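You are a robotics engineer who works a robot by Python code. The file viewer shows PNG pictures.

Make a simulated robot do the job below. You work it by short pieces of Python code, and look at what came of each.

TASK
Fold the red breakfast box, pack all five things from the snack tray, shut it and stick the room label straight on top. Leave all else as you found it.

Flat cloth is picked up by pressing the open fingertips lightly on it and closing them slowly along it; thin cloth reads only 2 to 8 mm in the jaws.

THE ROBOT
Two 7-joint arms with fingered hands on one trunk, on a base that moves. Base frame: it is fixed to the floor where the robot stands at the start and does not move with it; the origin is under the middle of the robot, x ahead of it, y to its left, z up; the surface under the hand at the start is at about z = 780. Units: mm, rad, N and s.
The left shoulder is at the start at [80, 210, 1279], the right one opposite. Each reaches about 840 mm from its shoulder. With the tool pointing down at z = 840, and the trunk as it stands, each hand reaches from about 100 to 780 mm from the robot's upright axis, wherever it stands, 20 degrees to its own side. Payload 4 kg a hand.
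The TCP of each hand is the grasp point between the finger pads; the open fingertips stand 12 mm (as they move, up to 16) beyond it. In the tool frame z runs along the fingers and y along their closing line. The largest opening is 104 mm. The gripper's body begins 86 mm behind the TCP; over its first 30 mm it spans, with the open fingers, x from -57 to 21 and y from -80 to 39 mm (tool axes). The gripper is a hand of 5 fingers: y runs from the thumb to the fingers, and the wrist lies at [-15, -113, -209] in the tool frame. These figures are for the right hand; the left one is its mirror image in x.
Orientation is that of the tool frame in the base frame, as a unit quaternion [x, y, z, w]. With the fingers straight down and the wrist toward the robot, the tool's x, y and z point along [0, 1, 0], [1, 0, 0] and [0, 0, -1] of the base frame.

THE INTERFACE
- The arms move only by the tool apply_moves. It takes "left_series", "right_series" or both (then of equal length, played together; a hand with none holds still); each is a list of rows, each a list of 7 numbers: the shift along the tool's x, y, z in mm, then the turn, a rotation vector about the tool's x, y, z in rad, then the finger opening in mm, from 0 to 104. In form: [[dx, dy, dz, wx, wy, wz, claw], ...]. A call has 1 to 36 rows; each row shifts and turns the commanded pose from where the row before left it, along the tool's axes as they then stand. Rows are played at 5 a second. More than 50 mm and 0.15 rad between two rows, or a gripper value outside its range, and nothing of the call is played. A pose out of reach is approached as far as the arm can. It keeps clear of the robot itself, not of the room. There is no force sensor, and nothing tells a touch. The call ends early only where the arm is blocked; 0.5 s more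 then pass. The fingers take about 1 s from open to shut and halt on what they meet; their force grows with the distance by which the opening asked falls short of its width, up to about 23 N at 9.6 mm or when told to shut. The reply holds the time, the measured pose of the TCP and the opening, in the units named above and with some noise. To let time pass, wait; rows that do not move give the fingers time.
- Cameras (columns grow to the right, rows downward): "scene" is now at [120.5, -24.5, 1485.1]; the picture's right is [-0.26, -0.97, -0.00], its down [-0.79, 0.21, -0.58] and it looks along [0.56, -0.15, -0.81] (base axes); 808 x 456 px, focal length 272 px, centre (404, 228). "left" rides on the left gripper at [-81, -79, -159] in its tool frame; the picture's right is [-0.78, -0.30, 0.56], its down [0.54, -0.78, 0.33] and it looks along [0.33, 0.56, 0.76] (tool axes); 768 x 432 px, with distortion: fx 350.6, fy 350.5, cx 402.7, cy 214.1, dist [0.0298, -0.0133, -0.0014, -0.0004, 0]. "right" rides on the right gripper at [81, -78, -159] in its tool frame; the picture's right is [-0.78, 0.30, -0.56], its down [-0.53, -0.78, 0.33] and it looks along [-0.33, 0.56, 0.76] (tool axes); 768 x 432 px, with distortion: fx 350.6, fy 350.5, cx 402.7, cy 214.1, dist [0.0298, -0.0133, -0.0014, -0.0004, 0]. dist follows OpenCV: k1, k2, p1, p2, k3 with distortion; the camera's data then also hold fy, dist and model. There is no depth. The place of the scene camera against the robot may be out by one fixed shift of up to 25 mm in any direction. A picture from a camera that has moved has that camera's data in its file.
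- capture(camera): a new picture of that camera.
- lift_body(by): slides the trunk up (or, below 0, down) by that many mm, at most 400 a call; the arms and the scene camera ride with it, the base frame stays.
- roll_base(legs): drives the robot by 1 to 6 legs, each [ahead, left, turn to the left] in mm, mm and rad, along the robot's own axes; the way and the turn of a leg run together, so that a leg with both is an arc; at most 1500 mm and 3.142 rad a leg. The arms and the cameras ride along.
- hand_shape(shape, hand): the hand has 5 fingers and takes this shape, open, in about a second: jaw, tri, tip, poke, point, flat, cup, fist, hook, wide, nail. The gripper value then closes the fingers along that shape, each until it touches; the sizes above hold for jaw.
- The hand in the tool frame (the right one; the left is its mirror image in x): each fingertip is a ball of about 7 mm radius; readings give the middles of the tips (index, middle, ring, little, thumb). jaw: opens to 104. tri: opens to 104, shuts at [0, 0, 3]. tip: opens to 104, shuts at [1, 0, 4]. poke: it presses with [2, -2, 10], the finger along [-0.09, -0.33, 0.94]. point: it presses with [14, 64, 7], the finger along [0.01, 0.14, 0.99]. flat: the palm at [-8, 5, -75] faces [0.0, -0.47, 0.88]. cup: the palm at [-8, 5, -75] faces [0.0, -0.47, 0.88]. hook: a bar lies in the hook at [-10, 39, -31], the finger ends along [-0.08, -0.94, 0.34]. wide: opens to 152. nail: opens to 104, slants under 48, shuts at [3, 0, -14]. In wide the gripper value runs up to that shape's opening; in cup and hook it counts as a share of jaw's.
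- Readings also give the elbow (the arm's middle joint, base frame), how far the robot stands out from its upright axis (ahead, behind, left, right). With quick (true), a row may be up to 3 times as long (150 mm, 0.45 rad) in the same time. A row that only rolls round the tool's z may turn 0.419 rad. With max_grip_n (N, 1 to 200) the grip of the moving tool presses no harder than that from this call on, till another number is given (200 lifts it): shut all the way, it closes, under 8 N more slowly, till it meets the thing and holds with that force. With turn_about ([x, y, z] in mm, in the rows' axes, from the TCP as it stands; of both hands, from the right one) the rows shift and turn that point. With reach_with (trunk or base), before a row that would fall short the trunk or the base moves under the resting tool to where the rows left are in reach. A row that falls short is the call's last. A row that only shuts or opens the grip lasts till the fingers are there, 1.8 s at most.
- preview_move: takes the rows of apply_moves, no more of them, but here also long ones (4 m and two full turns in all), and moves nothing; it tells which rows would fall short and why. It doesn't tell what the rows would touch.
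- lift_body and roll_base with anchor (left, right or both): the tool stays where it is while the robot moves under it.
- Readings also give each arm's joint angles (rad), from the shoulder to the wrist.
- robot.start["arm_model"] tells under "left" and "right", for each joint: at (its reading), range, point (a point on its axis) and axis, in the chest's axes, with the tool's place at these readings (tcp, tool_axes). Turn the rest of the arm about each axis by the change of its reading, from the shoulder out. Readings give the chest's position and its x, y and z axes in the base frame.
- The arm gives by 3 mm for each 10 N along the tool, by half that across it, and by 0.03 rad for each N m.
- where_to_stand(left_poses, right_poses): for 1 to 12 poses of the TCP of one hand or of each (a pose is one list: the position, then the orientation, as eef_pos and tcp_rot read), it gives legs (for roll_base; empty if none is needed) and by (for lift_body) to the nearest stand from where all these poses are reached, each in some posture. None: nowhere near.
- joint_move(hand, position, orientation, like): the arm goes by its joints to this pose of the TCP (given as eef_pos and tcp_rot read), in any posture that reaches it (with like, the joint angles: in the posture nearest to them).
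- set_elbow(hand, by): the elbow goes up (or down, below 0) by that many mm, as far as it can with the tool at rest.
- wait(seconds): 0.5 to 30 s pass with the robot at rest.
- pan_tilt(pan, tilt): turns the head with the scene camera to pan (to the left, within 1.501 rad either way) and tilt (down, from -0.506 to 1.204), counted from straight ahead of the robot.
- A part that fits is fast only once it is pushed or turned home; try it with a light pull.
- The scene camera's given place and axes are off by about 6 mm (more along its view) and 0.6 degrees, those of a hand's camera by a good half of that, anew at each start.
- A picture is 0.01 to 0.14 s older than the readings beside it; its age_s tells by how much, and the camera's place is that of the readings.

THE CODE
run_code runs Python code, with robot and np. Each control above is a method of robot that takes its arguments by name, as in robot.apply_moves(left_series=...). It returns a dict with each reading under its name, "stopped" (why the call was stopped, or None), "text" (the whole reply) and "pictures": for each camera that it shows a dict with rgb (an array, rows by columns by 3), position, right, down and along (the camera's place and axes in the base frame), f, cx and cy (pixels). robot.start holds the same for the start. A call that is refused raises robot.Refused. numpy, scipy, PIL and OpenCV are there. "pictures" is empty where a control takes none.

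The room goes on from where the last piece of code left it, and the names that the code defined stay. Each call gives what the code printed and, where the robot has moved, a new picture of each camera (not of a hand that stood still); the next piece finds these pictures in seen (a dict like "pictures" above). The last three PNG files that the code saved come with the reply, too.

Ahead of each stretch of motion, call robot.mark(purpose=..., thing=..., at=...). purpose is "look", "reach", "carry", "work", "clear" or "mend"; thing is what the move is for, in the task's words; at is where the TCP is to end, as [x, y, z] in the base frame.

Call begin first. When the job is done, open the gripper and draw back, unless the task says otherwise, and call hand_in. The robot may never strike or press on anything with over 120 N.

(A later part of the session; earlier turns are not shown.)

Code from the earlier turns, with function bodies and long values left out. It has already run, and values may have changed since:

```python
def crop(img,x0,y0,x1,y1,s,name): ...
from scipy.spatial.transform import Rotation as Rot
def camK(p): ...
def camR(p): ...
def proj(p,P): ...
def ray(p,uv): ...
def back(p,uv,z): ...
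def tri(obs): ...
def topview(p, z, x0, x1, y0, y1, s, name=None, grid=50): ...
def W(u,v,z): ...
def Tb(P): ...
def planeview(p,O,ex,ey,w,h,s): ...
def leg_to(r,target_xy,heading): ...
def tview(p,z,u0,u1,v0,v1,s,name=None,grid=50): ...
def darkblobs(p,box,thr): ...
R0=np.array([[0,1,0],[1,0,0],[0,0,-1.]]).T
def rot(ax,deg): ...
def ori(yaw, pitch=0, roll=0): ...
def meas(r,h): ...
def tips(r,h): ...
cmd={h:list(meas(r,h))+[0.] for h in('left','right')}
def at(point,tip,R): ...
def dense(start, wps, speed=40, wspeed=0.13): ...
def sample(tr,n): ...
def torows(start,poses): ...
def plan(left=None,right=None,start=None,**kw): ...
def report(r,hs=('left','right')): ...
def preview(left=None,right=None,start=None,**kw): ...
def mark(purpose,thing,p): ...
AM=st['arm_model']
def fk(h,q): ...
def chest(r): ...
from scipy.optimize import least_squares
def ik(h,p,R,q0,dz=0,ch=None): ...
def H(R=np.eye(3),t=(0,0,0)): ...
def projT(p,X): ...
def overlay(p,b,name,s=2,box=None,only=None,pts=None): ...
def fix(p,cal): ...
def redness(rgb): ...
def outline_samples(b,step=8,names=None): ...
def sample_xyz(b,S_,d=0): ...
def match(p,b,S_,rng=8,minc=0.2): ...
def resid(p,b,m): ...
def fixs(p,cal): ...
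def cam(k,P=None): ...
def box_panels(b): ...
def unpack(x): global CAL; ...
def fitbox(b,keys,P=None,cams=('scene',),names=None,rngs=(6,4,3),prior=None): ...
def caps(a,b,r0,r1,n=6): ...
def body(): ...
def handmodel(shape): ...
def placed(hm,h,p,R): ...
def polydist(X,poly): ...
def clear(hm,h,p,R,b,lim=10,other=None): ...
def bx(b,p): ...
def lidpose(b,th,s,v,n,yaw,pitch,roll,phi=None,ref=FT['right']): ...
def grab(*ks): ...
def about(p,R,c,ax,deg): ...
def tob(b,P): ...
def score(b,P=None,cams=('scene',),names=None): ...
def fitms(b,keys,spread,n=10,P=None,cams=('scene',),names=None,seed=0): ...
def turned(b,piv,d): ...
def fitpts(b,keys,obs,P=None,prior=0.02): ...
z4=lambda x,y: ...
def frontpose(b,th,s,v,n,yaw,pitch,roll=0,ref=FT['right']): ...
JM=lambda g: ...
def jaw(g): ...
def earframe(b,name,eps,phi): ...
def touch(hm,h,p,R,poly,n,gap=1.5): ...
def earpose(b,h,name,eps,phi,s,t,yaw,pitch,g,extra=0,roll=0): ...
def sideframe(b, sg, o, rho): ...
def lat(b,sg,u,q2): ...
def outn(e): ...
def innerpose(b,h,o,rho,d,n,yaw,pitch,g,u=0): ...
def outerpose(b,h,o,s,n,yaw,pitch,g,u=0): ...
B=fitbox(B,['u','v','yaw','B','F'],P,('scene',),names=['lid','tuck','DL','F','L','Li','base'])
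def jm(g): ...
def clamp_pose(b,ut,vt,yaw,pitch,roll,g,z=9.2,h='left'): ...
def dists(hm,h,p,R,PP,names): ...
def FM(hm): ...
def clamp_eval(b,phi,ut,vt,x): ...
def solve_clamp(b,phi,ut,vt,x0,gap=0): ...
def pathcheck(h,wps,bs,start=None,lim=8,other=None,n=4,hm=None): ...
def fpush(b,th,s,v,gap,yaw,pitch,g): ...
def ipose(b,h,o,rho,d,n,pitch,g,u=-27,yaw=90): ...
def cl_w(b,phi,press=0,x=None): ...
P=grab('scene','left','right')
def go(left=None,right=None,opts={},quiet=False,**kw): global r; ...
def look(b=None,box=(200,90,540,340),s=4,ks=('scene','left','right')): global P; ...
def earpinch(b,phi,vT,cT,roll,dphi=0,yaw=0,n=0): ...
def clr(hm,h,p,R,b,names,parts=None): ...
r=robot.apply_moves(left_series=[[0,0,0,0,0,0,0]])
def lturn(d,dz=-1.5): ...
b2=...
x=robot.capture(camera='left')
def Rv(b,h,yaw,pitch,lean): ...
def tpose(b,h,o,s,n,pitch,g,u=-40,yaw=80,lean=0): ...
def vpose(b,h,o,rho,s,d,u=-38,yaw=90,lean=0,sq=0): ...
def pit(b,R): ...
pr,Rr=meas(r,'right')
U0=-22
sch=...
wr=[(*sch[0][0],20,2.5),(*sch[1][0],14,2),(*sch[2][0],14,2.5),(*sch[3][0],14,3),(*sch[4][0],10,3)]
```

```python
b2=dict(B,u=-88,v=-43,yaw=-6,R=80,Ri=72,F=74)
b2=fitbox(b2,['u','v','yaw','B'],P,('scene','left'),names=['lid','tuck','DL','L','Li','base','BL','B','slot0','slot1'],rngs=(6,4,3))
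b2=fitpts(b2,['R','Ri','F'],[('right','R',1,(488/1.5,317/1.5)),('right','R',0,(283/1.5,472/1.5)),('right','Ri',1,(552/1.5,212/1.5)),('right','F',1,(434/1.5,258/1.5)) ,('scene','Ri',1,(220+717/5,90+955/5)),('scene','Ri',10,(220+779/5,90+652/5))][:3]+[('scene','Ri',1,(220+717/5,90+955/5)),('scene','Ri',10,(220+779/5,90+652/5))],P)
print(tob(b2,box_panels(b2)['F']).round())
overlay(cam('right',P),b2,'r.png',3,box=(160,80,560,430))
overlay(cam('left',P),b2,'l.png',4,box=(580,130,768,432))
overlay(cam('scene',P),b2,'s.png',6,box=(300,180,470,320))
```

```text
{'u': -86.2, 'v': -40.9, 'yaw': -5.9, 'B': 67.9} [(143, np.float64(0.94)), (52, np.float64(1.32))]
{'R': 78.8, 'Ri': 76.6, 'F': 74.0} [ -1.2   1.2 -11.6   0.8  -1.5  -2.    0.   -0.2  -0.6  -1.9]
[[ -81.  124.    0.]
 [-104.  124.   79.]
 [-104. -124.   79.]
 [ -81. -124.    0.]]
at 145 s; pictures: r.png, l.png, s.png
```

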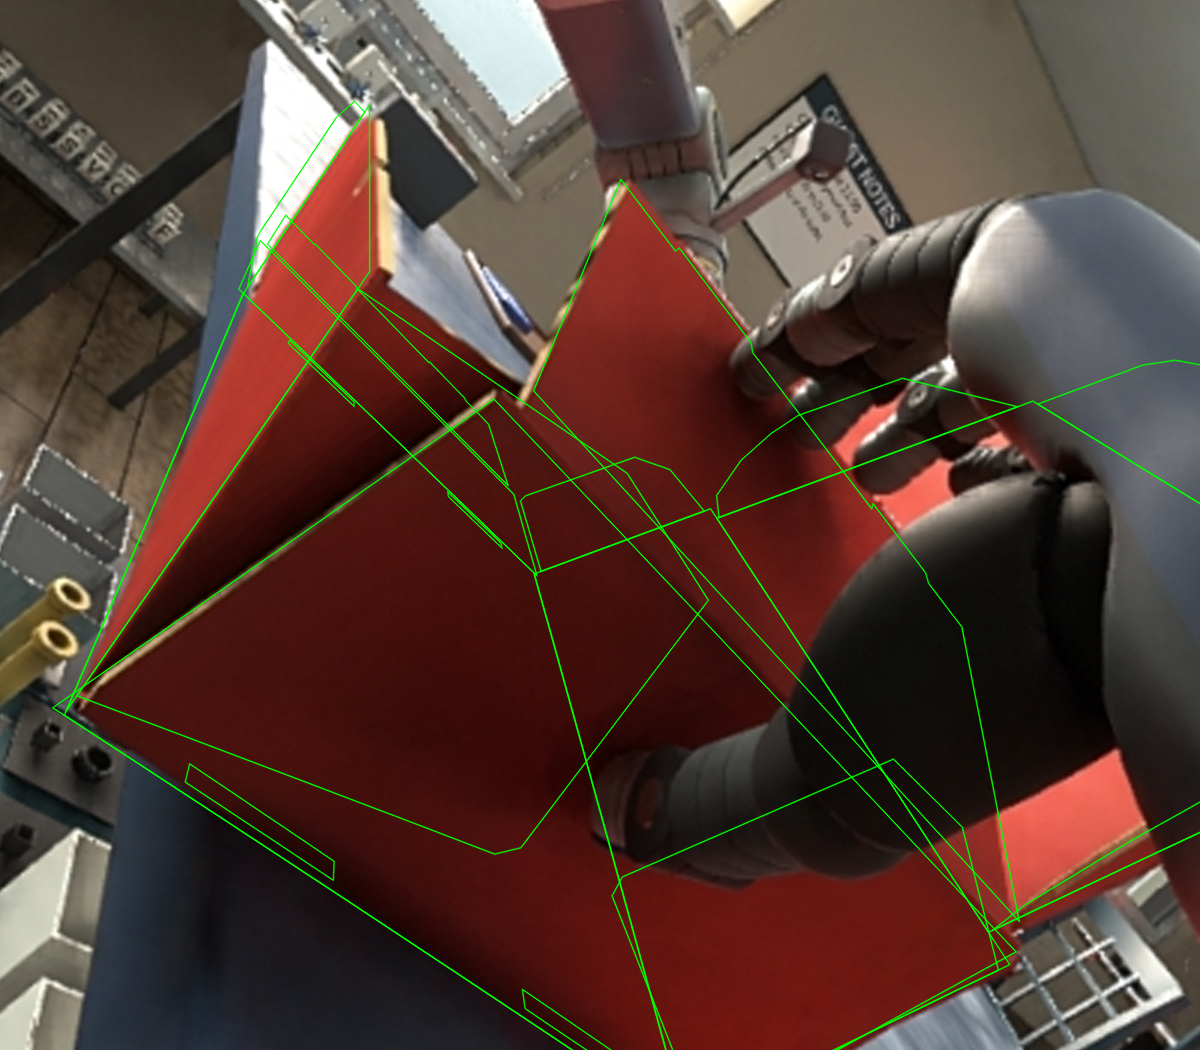

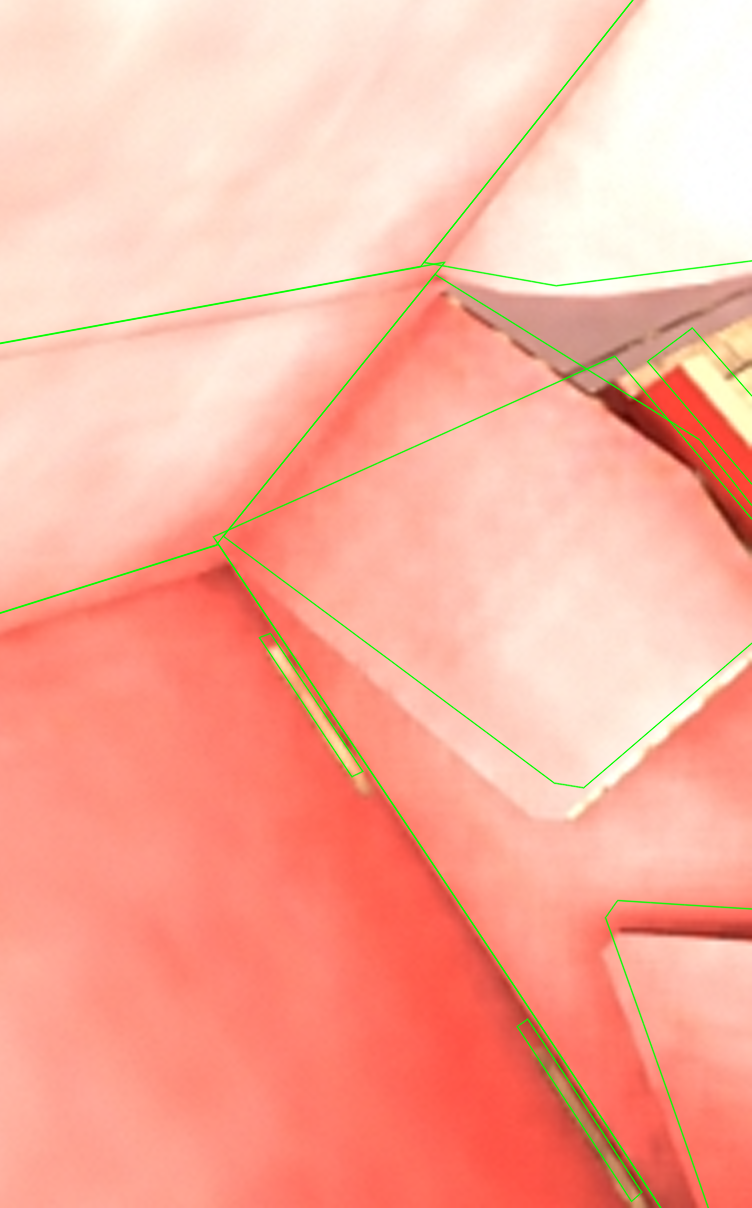

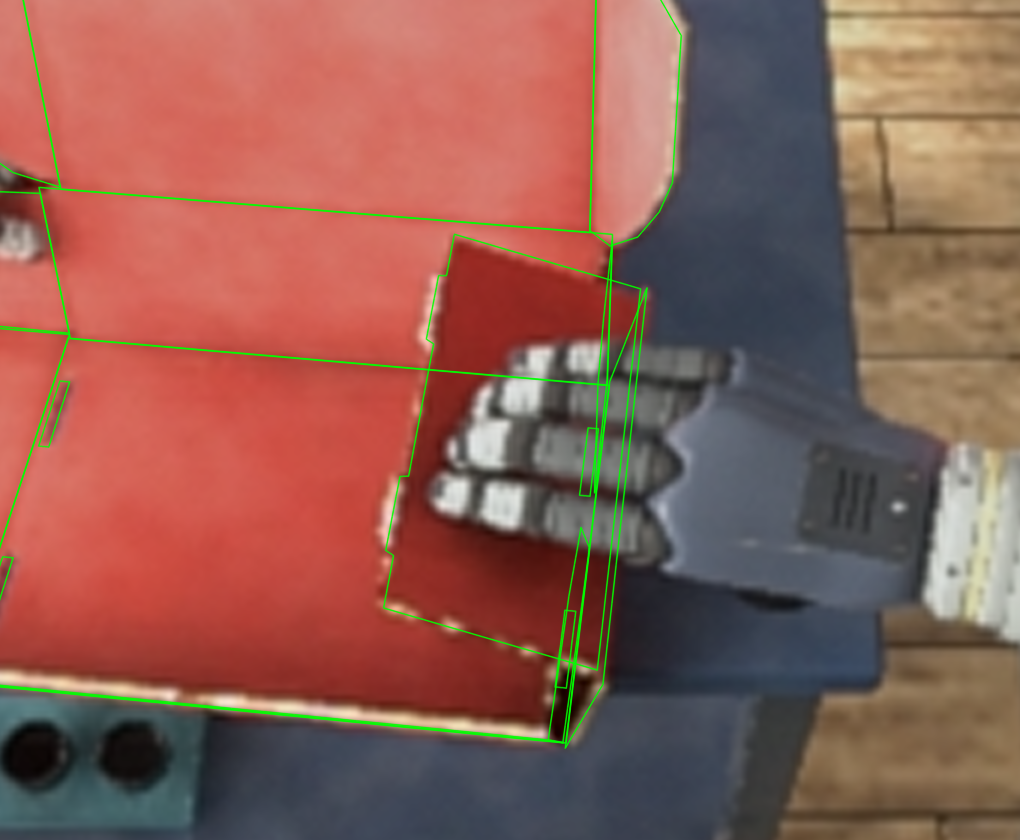

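```python
B.update(b2);B.update(u=-86.8,v=-42,yaw=-6,B=67.5,F=77,R=80,Ri=74)
LP=(cmd['left'][0].copy(),cmd['left'][1].copy());LB=dict(B)
print(tob(B,tips(r,'right')).round(1))
U0=-17
w0=tpose(B,'right',81,53,9,50,90,U0,83,16)
w1=tpose(B,'right',84,53,9,52,80,U0,83,16)
w2=vpose(B,'right',85,86,53,48,U0,83,17)
print(w0[0].round(),w1[0].round(),w2[0].round(),w2[2],pit(B,w2[1]),cmd['right'][0].round())
wr=[(*w0,20,2),(*w0,20,2),(*w1,20,3),(*w2,20,4)]
wl=[(*lturn(0,0),30,1.5),(*lturn(11,-0.5),30,4.5),(*lturn(13,-0.5),30,5)]
mark('work','back wall and right inner wall of the red breakfast box',w2[0])
go(left=wl,right=wr)
B.update(R=85,Ri=86,B=80)
look(B,(220,90,480,320),5)
```

```text
[[ -32.9  -77.1  118.6]
 [ -17.3  -80.   120.8]
 [  -1.7  -86.3  126.2]
 [   8.2  -98.8  139.3]
 [ -17.  -139.4   51.1]]
[-123. -149.  874.] [-123. -151.  872.] [-121. -152.  862.] 61.48835641189683 46.748260095921175 [-120. -156.  862.]
rows 11
t 147.7 stopped None
left tcp [ 21.   84.5 837.5] err [ 1.3  0.7 -0.8] roterr [-0.  0.  0.] gap 0.8 q [0.658, 0.532, -0.068, 0.913, 1.169, -1.524, -0.614] elbow [-314.  111.  960.]
   tips [[27.8, 76.7, 841.8], [26.4, 86.6, 826.6], [28.1, 98.9, 815.5], [34.7, 117.5, 810.7], [15.9, 83.4, 836.5]]
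   tool [[-6.7, 8.5, 3.0], [10.9, 3.9, 4.3], [27.1, 2.4, 1.0], [42.9, 4.9, -11.6], [-0.8, -4.9, 2.0]]
right tcp [-120.3 -150.9  864.5] err [0.6 0.9 2.6] roterr [0.3 0.3 0. ] gap 75.6 q [-0.059, -0.126, -0.014, 1.607, 1.494, -1.225, -1.92] elbow [-479. -396.  937.]
   tips [[-126.8, -113.9, 892.9], [-109.7, -118.7, 896.2], [-97.6, -126.4, 902.0], [-87.1, -137.4, 916.7], [-117.5, -177.1, 834.4]]
   tool [[6.1, 46.5, 3.7], [-11.8, 44.7, 4.5], [-26.4, 42.7, -0.1], [-42.9, 44.7, -13.3], [0.1, -39.9, 3.3]]
at 148 s; pictures: scene, right, left, s.png, l.png, r.png
```

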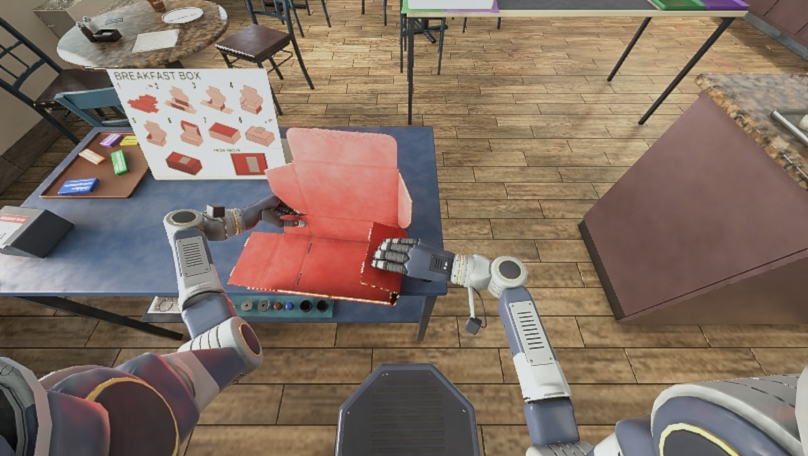

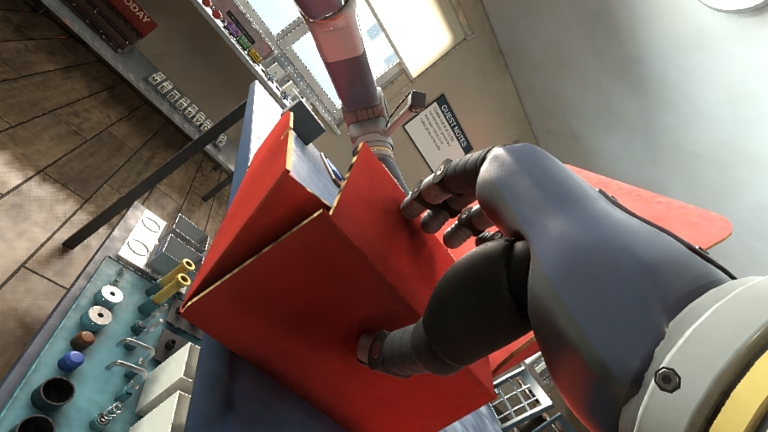

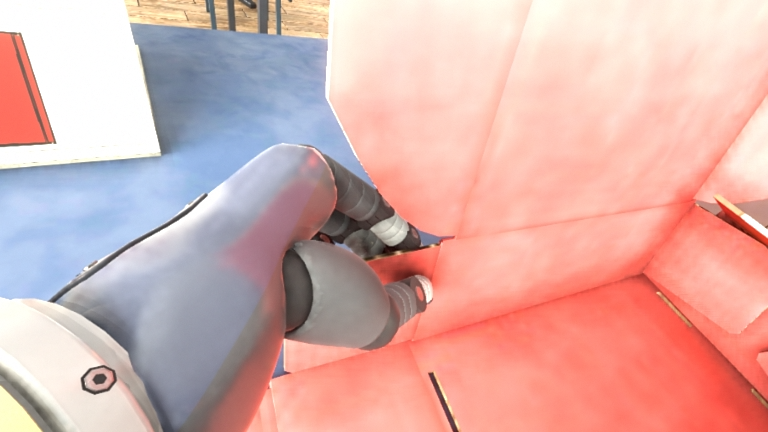

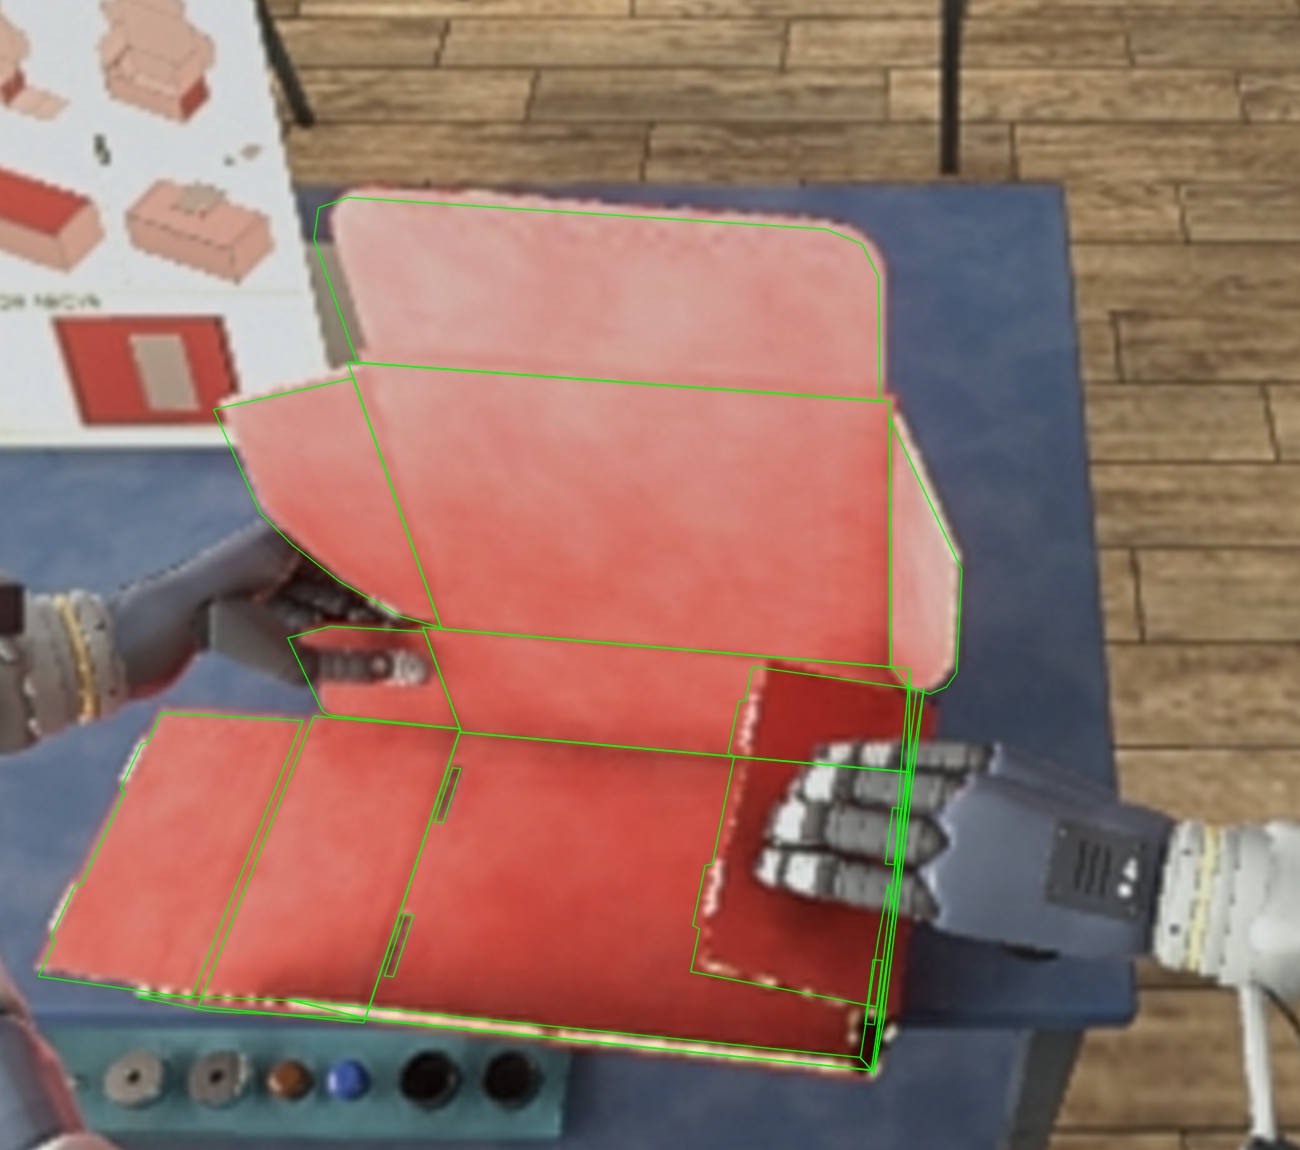

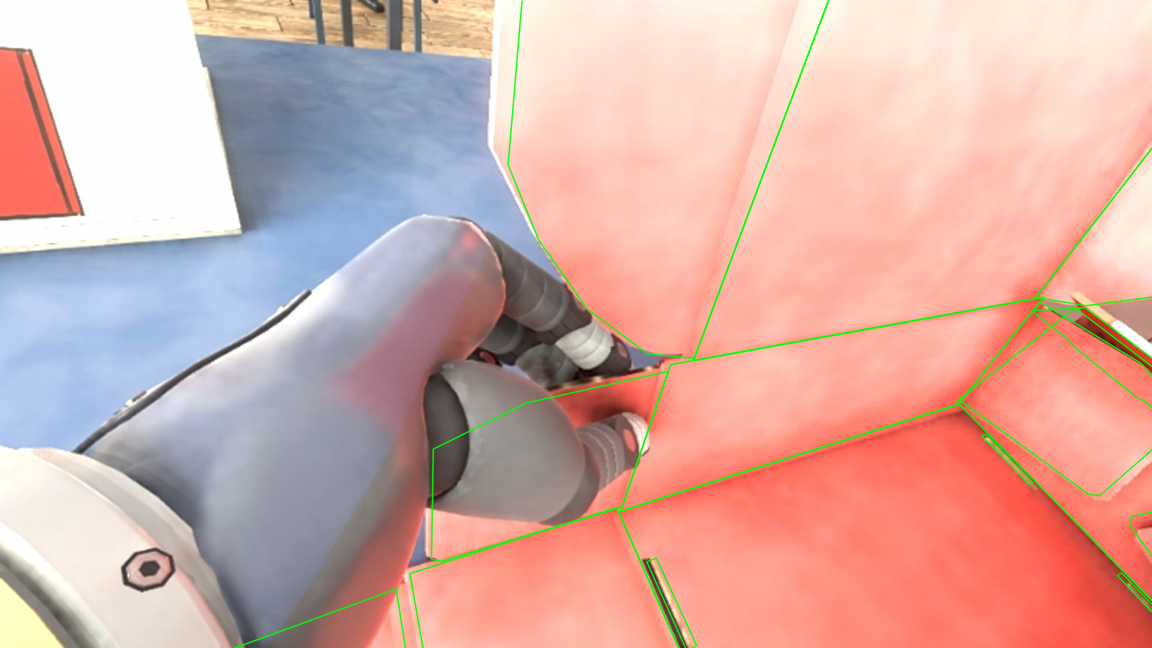

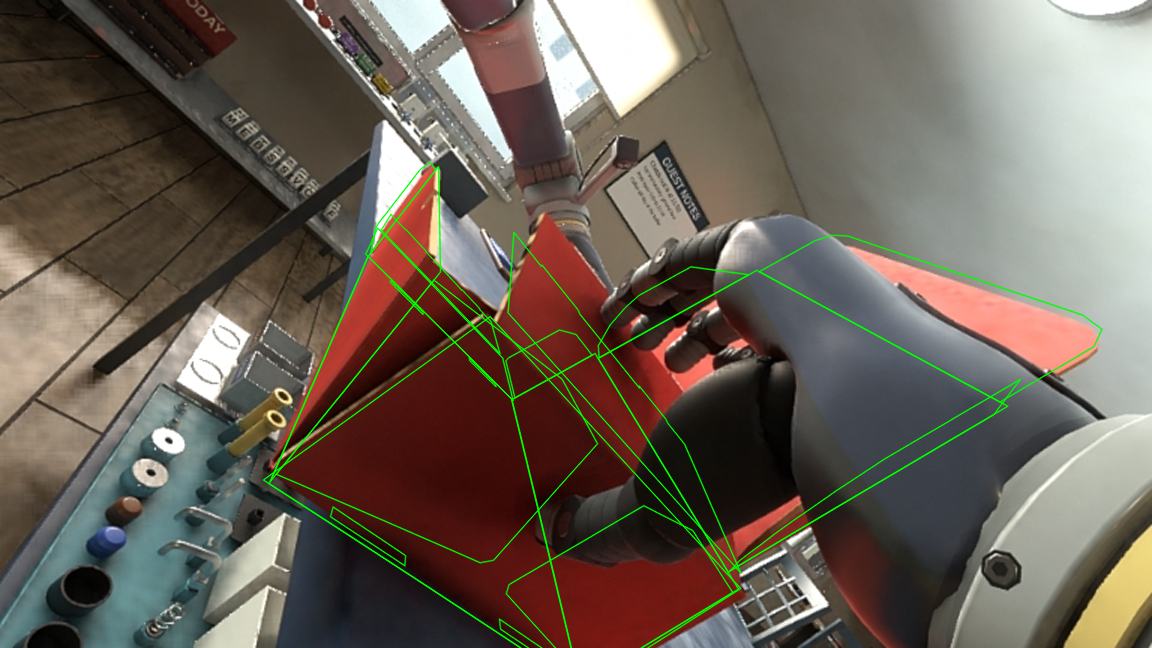

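```python
b2=dict(B,u=-88,v=-42,yaw=-6.5,R=82,Ri=80,F=75,B=79)
b2=fitbox(b2,['u','v','yaw','B'],P,('scene','left'),names=['lid','tuck','DL','L','Li','base','BL','B','slot0','slot1'],rngs=(6,4,3))
b2=fitpts(b2,['R','Ri','F','u'],[('right','R',1,(481/1.5,318/1.5)),('right','R',0,(276/1.5,470/1.5)),('right','Ri',1,(543/1.5,213/1.5)),('right','F',2,(433/1.5,257/1.5)),('scene','Ri',1,(220+703/5,90+963/5)),('scene','Ri',10,(220+765/5,90+660/5))],P)
print(tob(b2,tips(r,'right')).round(1))
overlay(cam('right',P),b2,'r.png',3,box=(160,80,560,430))
overlay(cam('left',P),b2,'l.png',4,box=(580,130,768,432))
```

```text
{'u': -81.8, 'v': -43.1, 'yaw': -5.1, 'B': 79.8} [(164, np.float64(0.72)), (36, np.float64(1.48))]
{'R': 84.3, 'Ri': 75.9, 'F': 74.6, 'u': -89.4} [  5.8   1.4 -11.6   9.5  -1.   -1.3  -3.7   5.9  -0.5  -0.3  -1.6  -1.8]
[[ -31.   -73.9  111.6]
 [ -13.5  -77.1  114.9]
 [  -0.8  -83.7  120.7]
 [  10.7  -93.7  135.4]
 [ -16.1 -135.9   53.1]]
at 148 s; pictures: r.png, l.png
```

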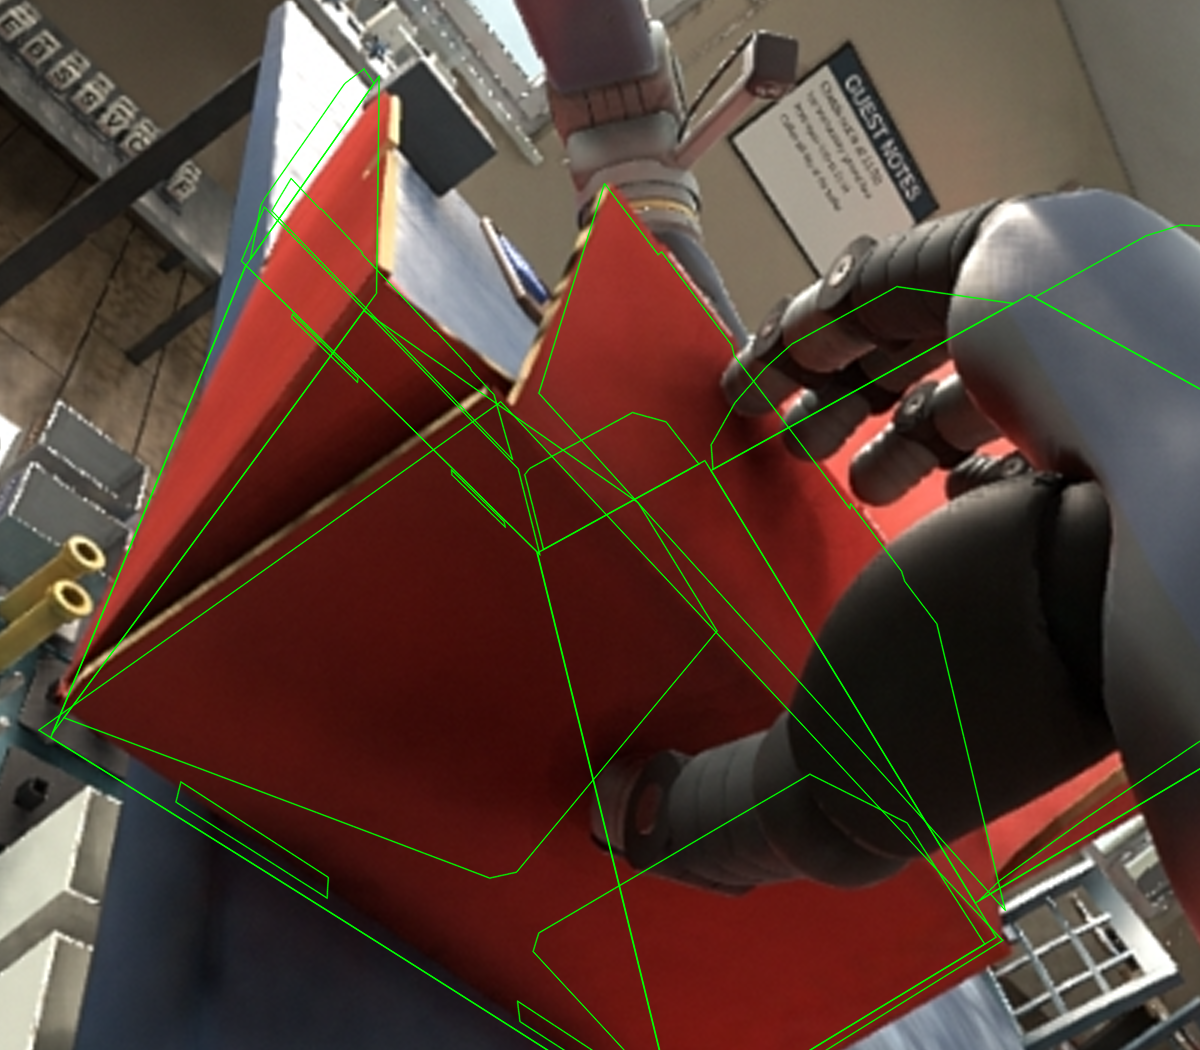

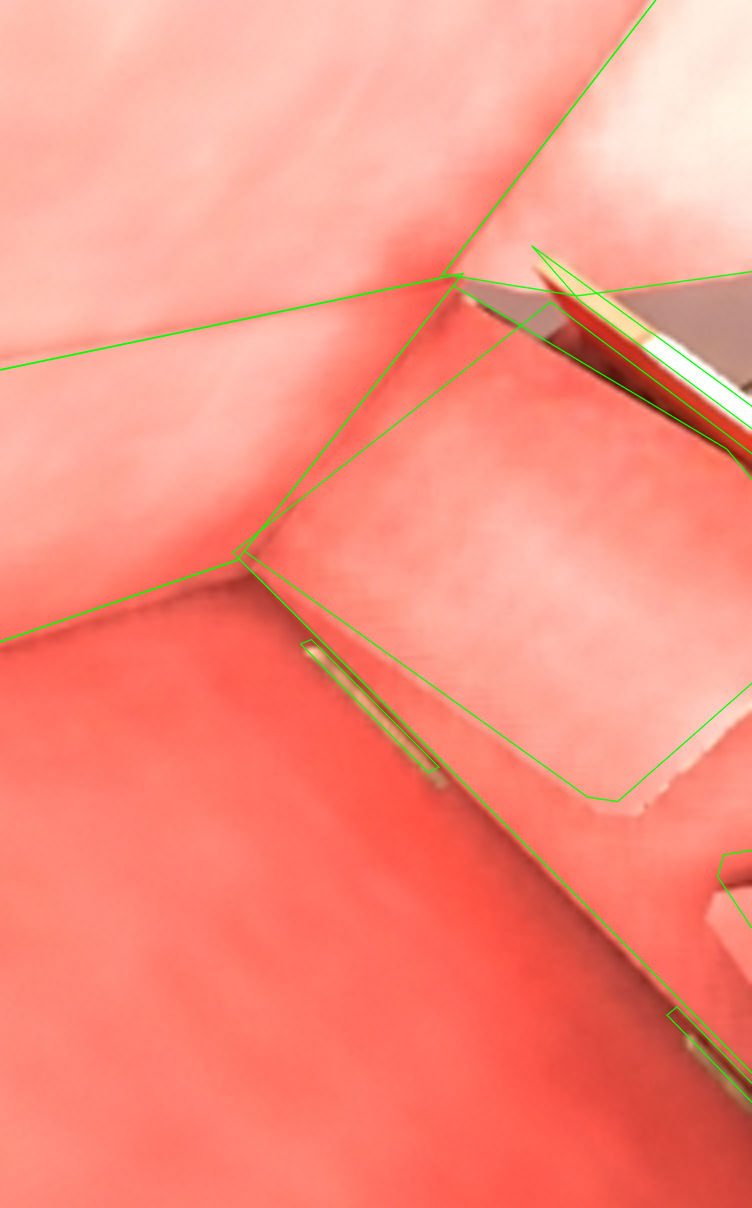

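```python
B.update(u=-87.5,v=-42,yaw=-6.4,R=82,Ri=78,F=75,B=79.5,FR=89,BR=89)
def Rl(b,yaw,pitch,lam): return rot('z',b['yaw']+yaw)@rot('y',-pitch)@rot('x',lam)@R0
def twotip(b,h,I,T,lam,fi=0):
    I=np.array(I,float);T=np.array(T,float);m=[1 if h=='right' else -1,1,1];w=I-T
    def f(x):
        J=jaw(x[2])*m;return rot('z',-b['yaw'])@Rl(b,x[0],x[1],lam)@(J[fi]-J[4])-w
    x=least_squares(f,[np.degrees(np.arctan2(w[1],w[0])),np.degrees(np.arctan2(w[2],np.hypot(w[0],w[1]))),np.linalg.norm(w)-15]).x
    R=Rl(b,x[0],x[1],lam);return at(bx(b,I),(jaw(x[2])*m)[fi],R),R,x[2]
Rc=cmd['right'][1];e=Rot.from_matrix(rot('z',-B['yaw'])@Rc@R0.T).as_euler('ZYX',degrees=True);print(e)
I0=tob(B,tips(r,'right')[0]);print(I0,tob(B,cmd['right'][0]+Rc@jaw(cmd['right'][2])[0]))
lv=lambda l:-124.8-l
I=I0+[0,0,-7]
S1=[(I,(-30,lv(27),56),-14),(I,(-65,lv(30),60),-13),(I,(-95,lv(24),63),-12),(I,(-117,lv(3),65),-12),(I,(-115,lv(-13),66),-12),
    (I+[0,2,-7],(-101,lv(-14),67),-12),(I+[0,5,-16],(-89,lv(-14),68),-12)]
wr=[twotip(B,'right',*s) for s in S1]
bs=[B]*5+[dict(B,F=82,Ri=86,B=84),dict(B,F=90,R=84,Ri=95,B=86)]
pathcheck('right',wr,bs,lim=10,n=2)
for w in wr: print(Rot.from_matrix(rot('z',-B['yaw'])@w[1]@R0.T).as_euler('ZYX',degrees=True).round(),tob(B,w[0]+jaw(w[2])@w[1].T).round().tolist())
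```

```text
[100.22470432 -44.18420762 -23.87066291]
[-30.99383658 -75.86429724 111.62521991] [-30.48924458 -83.05227188 102.92747992]
    0 0.5 ['thumb/R 4', 'middle/Ri -6']
0 [-129. -154.  865.] 75 ['middle/Ri -8'] ik 0.0 [-0.09 -0.18 -0.07  1.8   1.18 -1.08 -1.56]
    1 0.5 ['middle/Ri -7']
1 [-147. -154.  867.] 82 ['middle/Ri -6'] ik 0.0 [ 0.14 -0.47 -0.47  2.01  0.64 -0.65 -1.16]
    2 0.5 ['middle/Ri -5']
2 [-162. -149.  868.] 90 ['index/Ri -5'] ik 0.0 [ 0.61 -0.86 -0.82  2.04  0.19 -0.47 -1.13]
    3 0.5 ['thumb/F 8', 'thumb/FR 8', 'index/Ri -5']
3 [-172. -137.  869.] 93 ['thumb/F 10', 'thumb/FR 10', 'index/Ri -5'] ik 0.2 [ 0.74 -1.13 -0.93  1.93 -0.97 -0.15 -0.13]
    4 0.5 ['thumb/F 8', 'thumb/FR 8', 'index/Ri -5']
4 [-171. -130.  870.] 84 ['thumb/F 7', 'index/Ri -5'] ik 0.0 [ 0.59 -0.89 -1.13  1.83 -1.66 -0.54  0.8 ]
    5 0.5 ['thumb/F 9', 'index/Ri -6']
5 [-163. -129.  867.] 70 ['thumb/F 2', 'thumb/FR 8', 'index/Ri -6'] ik 0.0 [ 0.61 -0.86 -1.12  1.86 -1.43 -0.5   0.56]
    6 0.5 ['thumb/F 5', 'index/Ri -3']
6 [-157. -128.  863.] 58 ['thumb/F -1', 'thumb/FR 7', 'index/Ri -7'] ik 0.0 [ 0.59 -0.71 -1.18  1.9  -1.01 -0.65  0.21]
[ 87. -34. -14.] [[-31.0, -76.0, 105.0], [-14.0, -79.0, 107.0], [1.0, -83.0, 115.0], [10.0, -97.0, 130.0], [-30.0, -152.0, 56.0]]
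[ 63. -29. -13.] [[-31.0, -76.0, 105.0], [-17.0, -85.0, 107.0], [-4.0, -94.0, 115.0], [-0.0, -109.0, 131.0], [-65.0, -155.0, 60.0]]
[ 45. -24. -12.] [[-31.0, -76.0, 105.0], [-20.0, -88.0, 107.0], [-10.0, -101.0, 114.0], [-10.0, -116.0, 132.0], [-95.0, -149.0, 63.0]]
[ 28. -23. -12.] [[-31.0, -76.0, 105.0], [-24.0, -91.0, 107.0], [-18.0, -106.0, 114.0], [-22.0, -120.0, 133.0], [-117.0, -128.0, 65.0]]
[ 20. -24. -12.] [[-31.0, -76.0, 105.0], [-26.0, -92.0, 107.0], [-23.0, -107.0, 114.0], [-29.0, -121.0, 132.0], [-115.0, -112.0, 66.0]]
[ 24. -23. -12.] [[-31.0, -74.0, 98.0], [-25.0, -90.0, 100.0], [-21.0, -105.0, 107.0], [-24.0, -118.0, 125.0], [-101.0, -111.0, 67.0]]
[ 30. -18. -12.] [[-31.0, -71.0, 89.0], [-23.0, -86.0, 91.0], [-17.0, -100.0, 99.0], [-17.0, -113.0, 116.0], [-89.0, -111.0, 68.0]]
at 148 s; pictures: none, as the robot has not moved
```

```python
def armsim(h,wps,start=None,dz=0,ch=None,q0=None,show=True):
    poses,rows,n=plan(**{h:wps},start={**cmd,h:start or cmd[h]});q=np.array(r[h+'_joint angles'] if q0 is None else q0);out=[]
    for p,R,g in poses[h]:
        q2,e,el=ik(h,p,R,q,dz,ch);out.append((q2.round(2),round(e,1),np.abs(q2-q).max().round(2),el.round()));q=q2
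    if show:
        for o in out: print(*o)
    return out
armsim('right',wr);print(np.array(AM['right']['range']).round(2))
preview(right=wr);
c,C=chest(r);print(c)
for h in('left','right'):
    p,R=meas(r,h);print(h,(p+R@np.array([-15 if h=='right' else 15,-113,-209])).round())
```

```text
[-0.07 -0.16 -0.03  1.7   1.35 -1.14 -1.76] 0.0 0.16 [[-422. -393. 1299.]
 [-421. -393. 1229.]
 [-436. -394. 1140.]
 [-488. -399.  936.]
 [-392. -389.  954.]
 [-189. -366.  948.]
 [-168. -301.  934.]]
[-0.09 -0.18 -0.06  1.8   1.19 -1.08 -1.56] 0.0 0.2 [[-422. -393. 1299.]
 [-421. -393. 1229.]
 [-438. -395. 1141.]
 [-495. -402.  938.]
 [-401. -387.  962.]
 [-200. -355.  971.]
 [-175. -293.  950.]]
[-0.1  -0.27 -0.12  1.88  1.08 -0.92 -1.45] 0.0 0.16 [[-422. -393. 1299.]
 [-421. -393. 1229.]
 [-445. -395. 1142.]
 [-519. -406.  945.]
 [-426. -386.  969.]
 [-227. -342.  979.]
 [-196. -284.  955.]]
[-0.08 -0.35 -0.21  1.95  0.92 -0.77 -1.31] 0.0 0.16 [[-422. -393. 1299.]
 [-421. -393. 1229.]
 [-452. -396. 1145.]
 [-541. -408.  954.]
 [-449. -383.  977.]
 [-253. -326.  985.]
 [-215. -273.  960.]]
[-0.01 -0.42 -0.35  2.    0.69 -0.64 -1.13] 0.0 0.23 [[-422. -393. 1299.]
 [-421. -393. 1229.]
 [-458. -394. 1147.]
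 [-561. -402.  963.]
 [-470. -374.  986.]
 [-277. -308.  992.]
 [-234. -260.  965.]]
[ 0.16 -0.52 -0.54  2.03  0.42 -0.57 -0.97] 0.0 0.26 [[-422. -393. 1299.]
 [-421. -393. 1229.]
 [-465. -386. 1151.]
 [-584. -378.  977.]
 [-492. -352.  997.]
 [-298. -287.  999.]
 [-250. -246.  970.]]
[ 0.37 -0.66 -0.73  2.04  0.19 -0.51 -0.9 ] 0.0 0.23 [[-422. -393. 1299.]
 [-421. -393. 1229.]
 [-473. -373. 1158.]
 [-608. -335. 1001.]
 [-513. -318. 1015.]
 [-316. -264. 1005.]
 [-264. -230.  975.]]
[ 0.55 -0.84 -0.84  2.03  0.01 -0.42 -0.9 ] 0.0 0.18 [[-422. -393. 1299.]
 [-421. -393. 1229.]
 [-479. -358. 1169.]
 [-627. -286. 1038.]
 [-529. -278. 1041.]
 [-331. -239. 1011.]
 [-276. -212.  979.]]
[ 0.68 -1.02 -0.88  2.   -0.11 -0.27 -0.93] 0.0 0.19 [[-422. -393. 1299.]
 [-421. -393. 1229.]
 [-481. -345. 1182.]
 [-636. -241. 1084.]
 [-539. -241. 1071.]
 [-345. -212. 1014.]
 [-287. -192.  981.]]
[ 0.74 -1.13 -0.92  1.94 -0.72 -0.14 -0.39] 0.1 0.61 [[-422. -393. 1299.]
 [-421. -393. 1229.]
 [-482. -338. 1191.]
 [-637. -219. 1112.]
 [-541. -217. 1090.]
 [-354. -183. 1017.]
 [-294. -171.  983.]]
[ 0.59 -0.91 -1.1   1.85 -1.58 -0.48  0.7 ] 0.0 1.09 [[-422. -393. 1299.]
 [-421. -393. 1229.]
 [-481. -354. 1174.]
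 [-633. -275. 1051.]
 [-540. -244. 1049.]
 [-360. -153. 1014.]
 [-299. -148.  981.]]
[ 0.63 -0.88 -1.11  1.86 -1.41 -0.47  0.51] 0.0 0.19 [[-422. -393. 1299.]
 [-421. -393. 1229.]
 [-478. -352. 1172.]
 [-625. -269. 1045.]
 [-531. -241. 1045.]
 [-347. -157. 1015.]
 [-287. -150.  981.]]
[ 0.61 -0.73 -1.17  1.9  -1.01 -0.63  0.19] 0.0 0.39 [[-422. -393. 1299.]
 [-421. -393. 1229.]
 [-471. -359. 1162.]
 [-602. -291. 1011.]
 [-510. -260. 1026.]
 [-327. -170. 1025.]
 [-270. -158.  986.]]
[[-1.87  1.87]
 [-1.15  2.16]
 [-2.57  2.57]
 [ 0.03  2.57]
 [-2.86  2.86]
 [-2.01  2.01]
 [-3.    3.  ]]
13 every row is in reach
right fingertips at the last pose, as now bent (base frame): [[337.0, -678.0, 874.0], [336.0, -694.0, 877.0], [332.0, -709.0, 883.0], [329.0, -722.0, 899.0], [255.0, -689.0, 848.0]]
[-499.87034661 -184.14105078 1228.8       ]
left [-66. 281. 941.]
right [-176. -374.  926.]
at 148 s; pictures: scene
```

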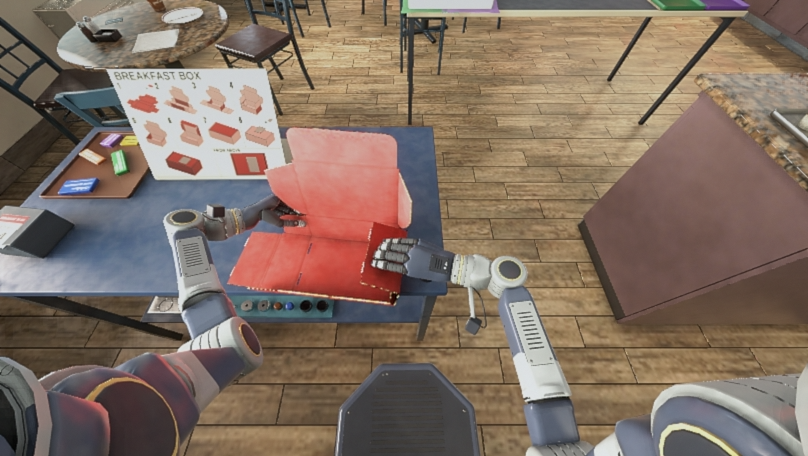

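```python
I=I0+[0,1,-7]
S1=[(I,(-30,lv(26),57),-16),(I,(-65,lv(29),62),-12),(I,(-95,lv(23),66),-9),(I,(-118,lv(4),68),-8),(I,(-116,lv(-10),68),-8)]
wr=[twotip(B,'right',*s) for s in S1]
pathcheck('right',wr,[B]*5,lim=10,n=2)
mark('mend','front wall of the red breakfast box',wr[-1][0])
go(right=[(*wr[0],20,2.5)]+[(*w,20) for w in wr[1:]])
look(B,(220,90,480,340),5)
print(tob(B,tips(r,'right')).round(1))
```

```text
0 0.5 ['thumb/R 4', 'middle/Ri -6']
0 [-129. -153.  865.] 74 ['thumb/R 9', 'middle/Ri -7'] ik 0.0 [-0.09 -0.2  -0.09  1.82  1.17 -1.04 -1.57]
    1 0.5 ['middle/Ri -7']
1 [-147. -152.  868.] 81 ['middle/Ri -6'] ik 0.0 [ 0.14 -0.45 -0.47  2.02  0.59 -0.68 -1.09]
    2 0.5 ['thumb/R 9', 'middle/Ri -6']
2 [-161. -148.  870.] 89 ['thumb/R 9', 'middle/Ri -6'] ik 0.0 [ 0.59 -0.8  -0.85  2.06  0.11 -0.57 -0.97]
    3 0.5 ['thumb/F 8', 'thumb/FR 8', 'middle/Ri -6']
3 [-172. -138.  871.] 94 ['middle/Ri -5'] ik 0.0 [ 0.77 -1.13 -0.93  1.98 -0.42 -0.25 -0.67]
    4 0.5 ['thumb/F 9', 'thumb/FR 9', 'middle/Ri -5']
4 [-171. -131.  871.] 86 ['thumb/F 8', 'thumb/FR 10', 'middle/Ri -5'] ik 0.1 [ 0.75 -1.13 -0.98  1.9  -1.37 -0.2   0.34]
rows 12
t 151.4 stopped None
right tcp [-170.9 -130.1  873.1] err [0.2 0.7 2.5] roterr [ 0.  -0.3 -0.3] gap 83.7 q [0.391, -0.621, -1.175, 1.904, -1.264, -0.773, 0.682] elbow [-597. -343.  991.]
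   tips [[-126.9, -114.0, 885.9], [-125.5, -130.0, 888.9], [-120.7, -144.1, 896.7], [-123.0, -159.1, 913.0], [-200.8, -139.4, 855.0]]
   tool [[5.0, 48.0, 5.5], [-11.2, 46.6, 4.0], [-26.9, 50.5, -0.7], [-43.1, 51.2, -16.0], [-0.7, -35.8, 4.8]]
[[ -31.2  -75.9  104.6]
 [ -28.   -91.7  107.6]
 [ -21.6 -105.2  115.4]
 [ -22.2 -120.3  131.7]
 [-101.7 -109.5   73.7]]
at 151 s; pictures: scene, right, s.png, l.png, r.png
```

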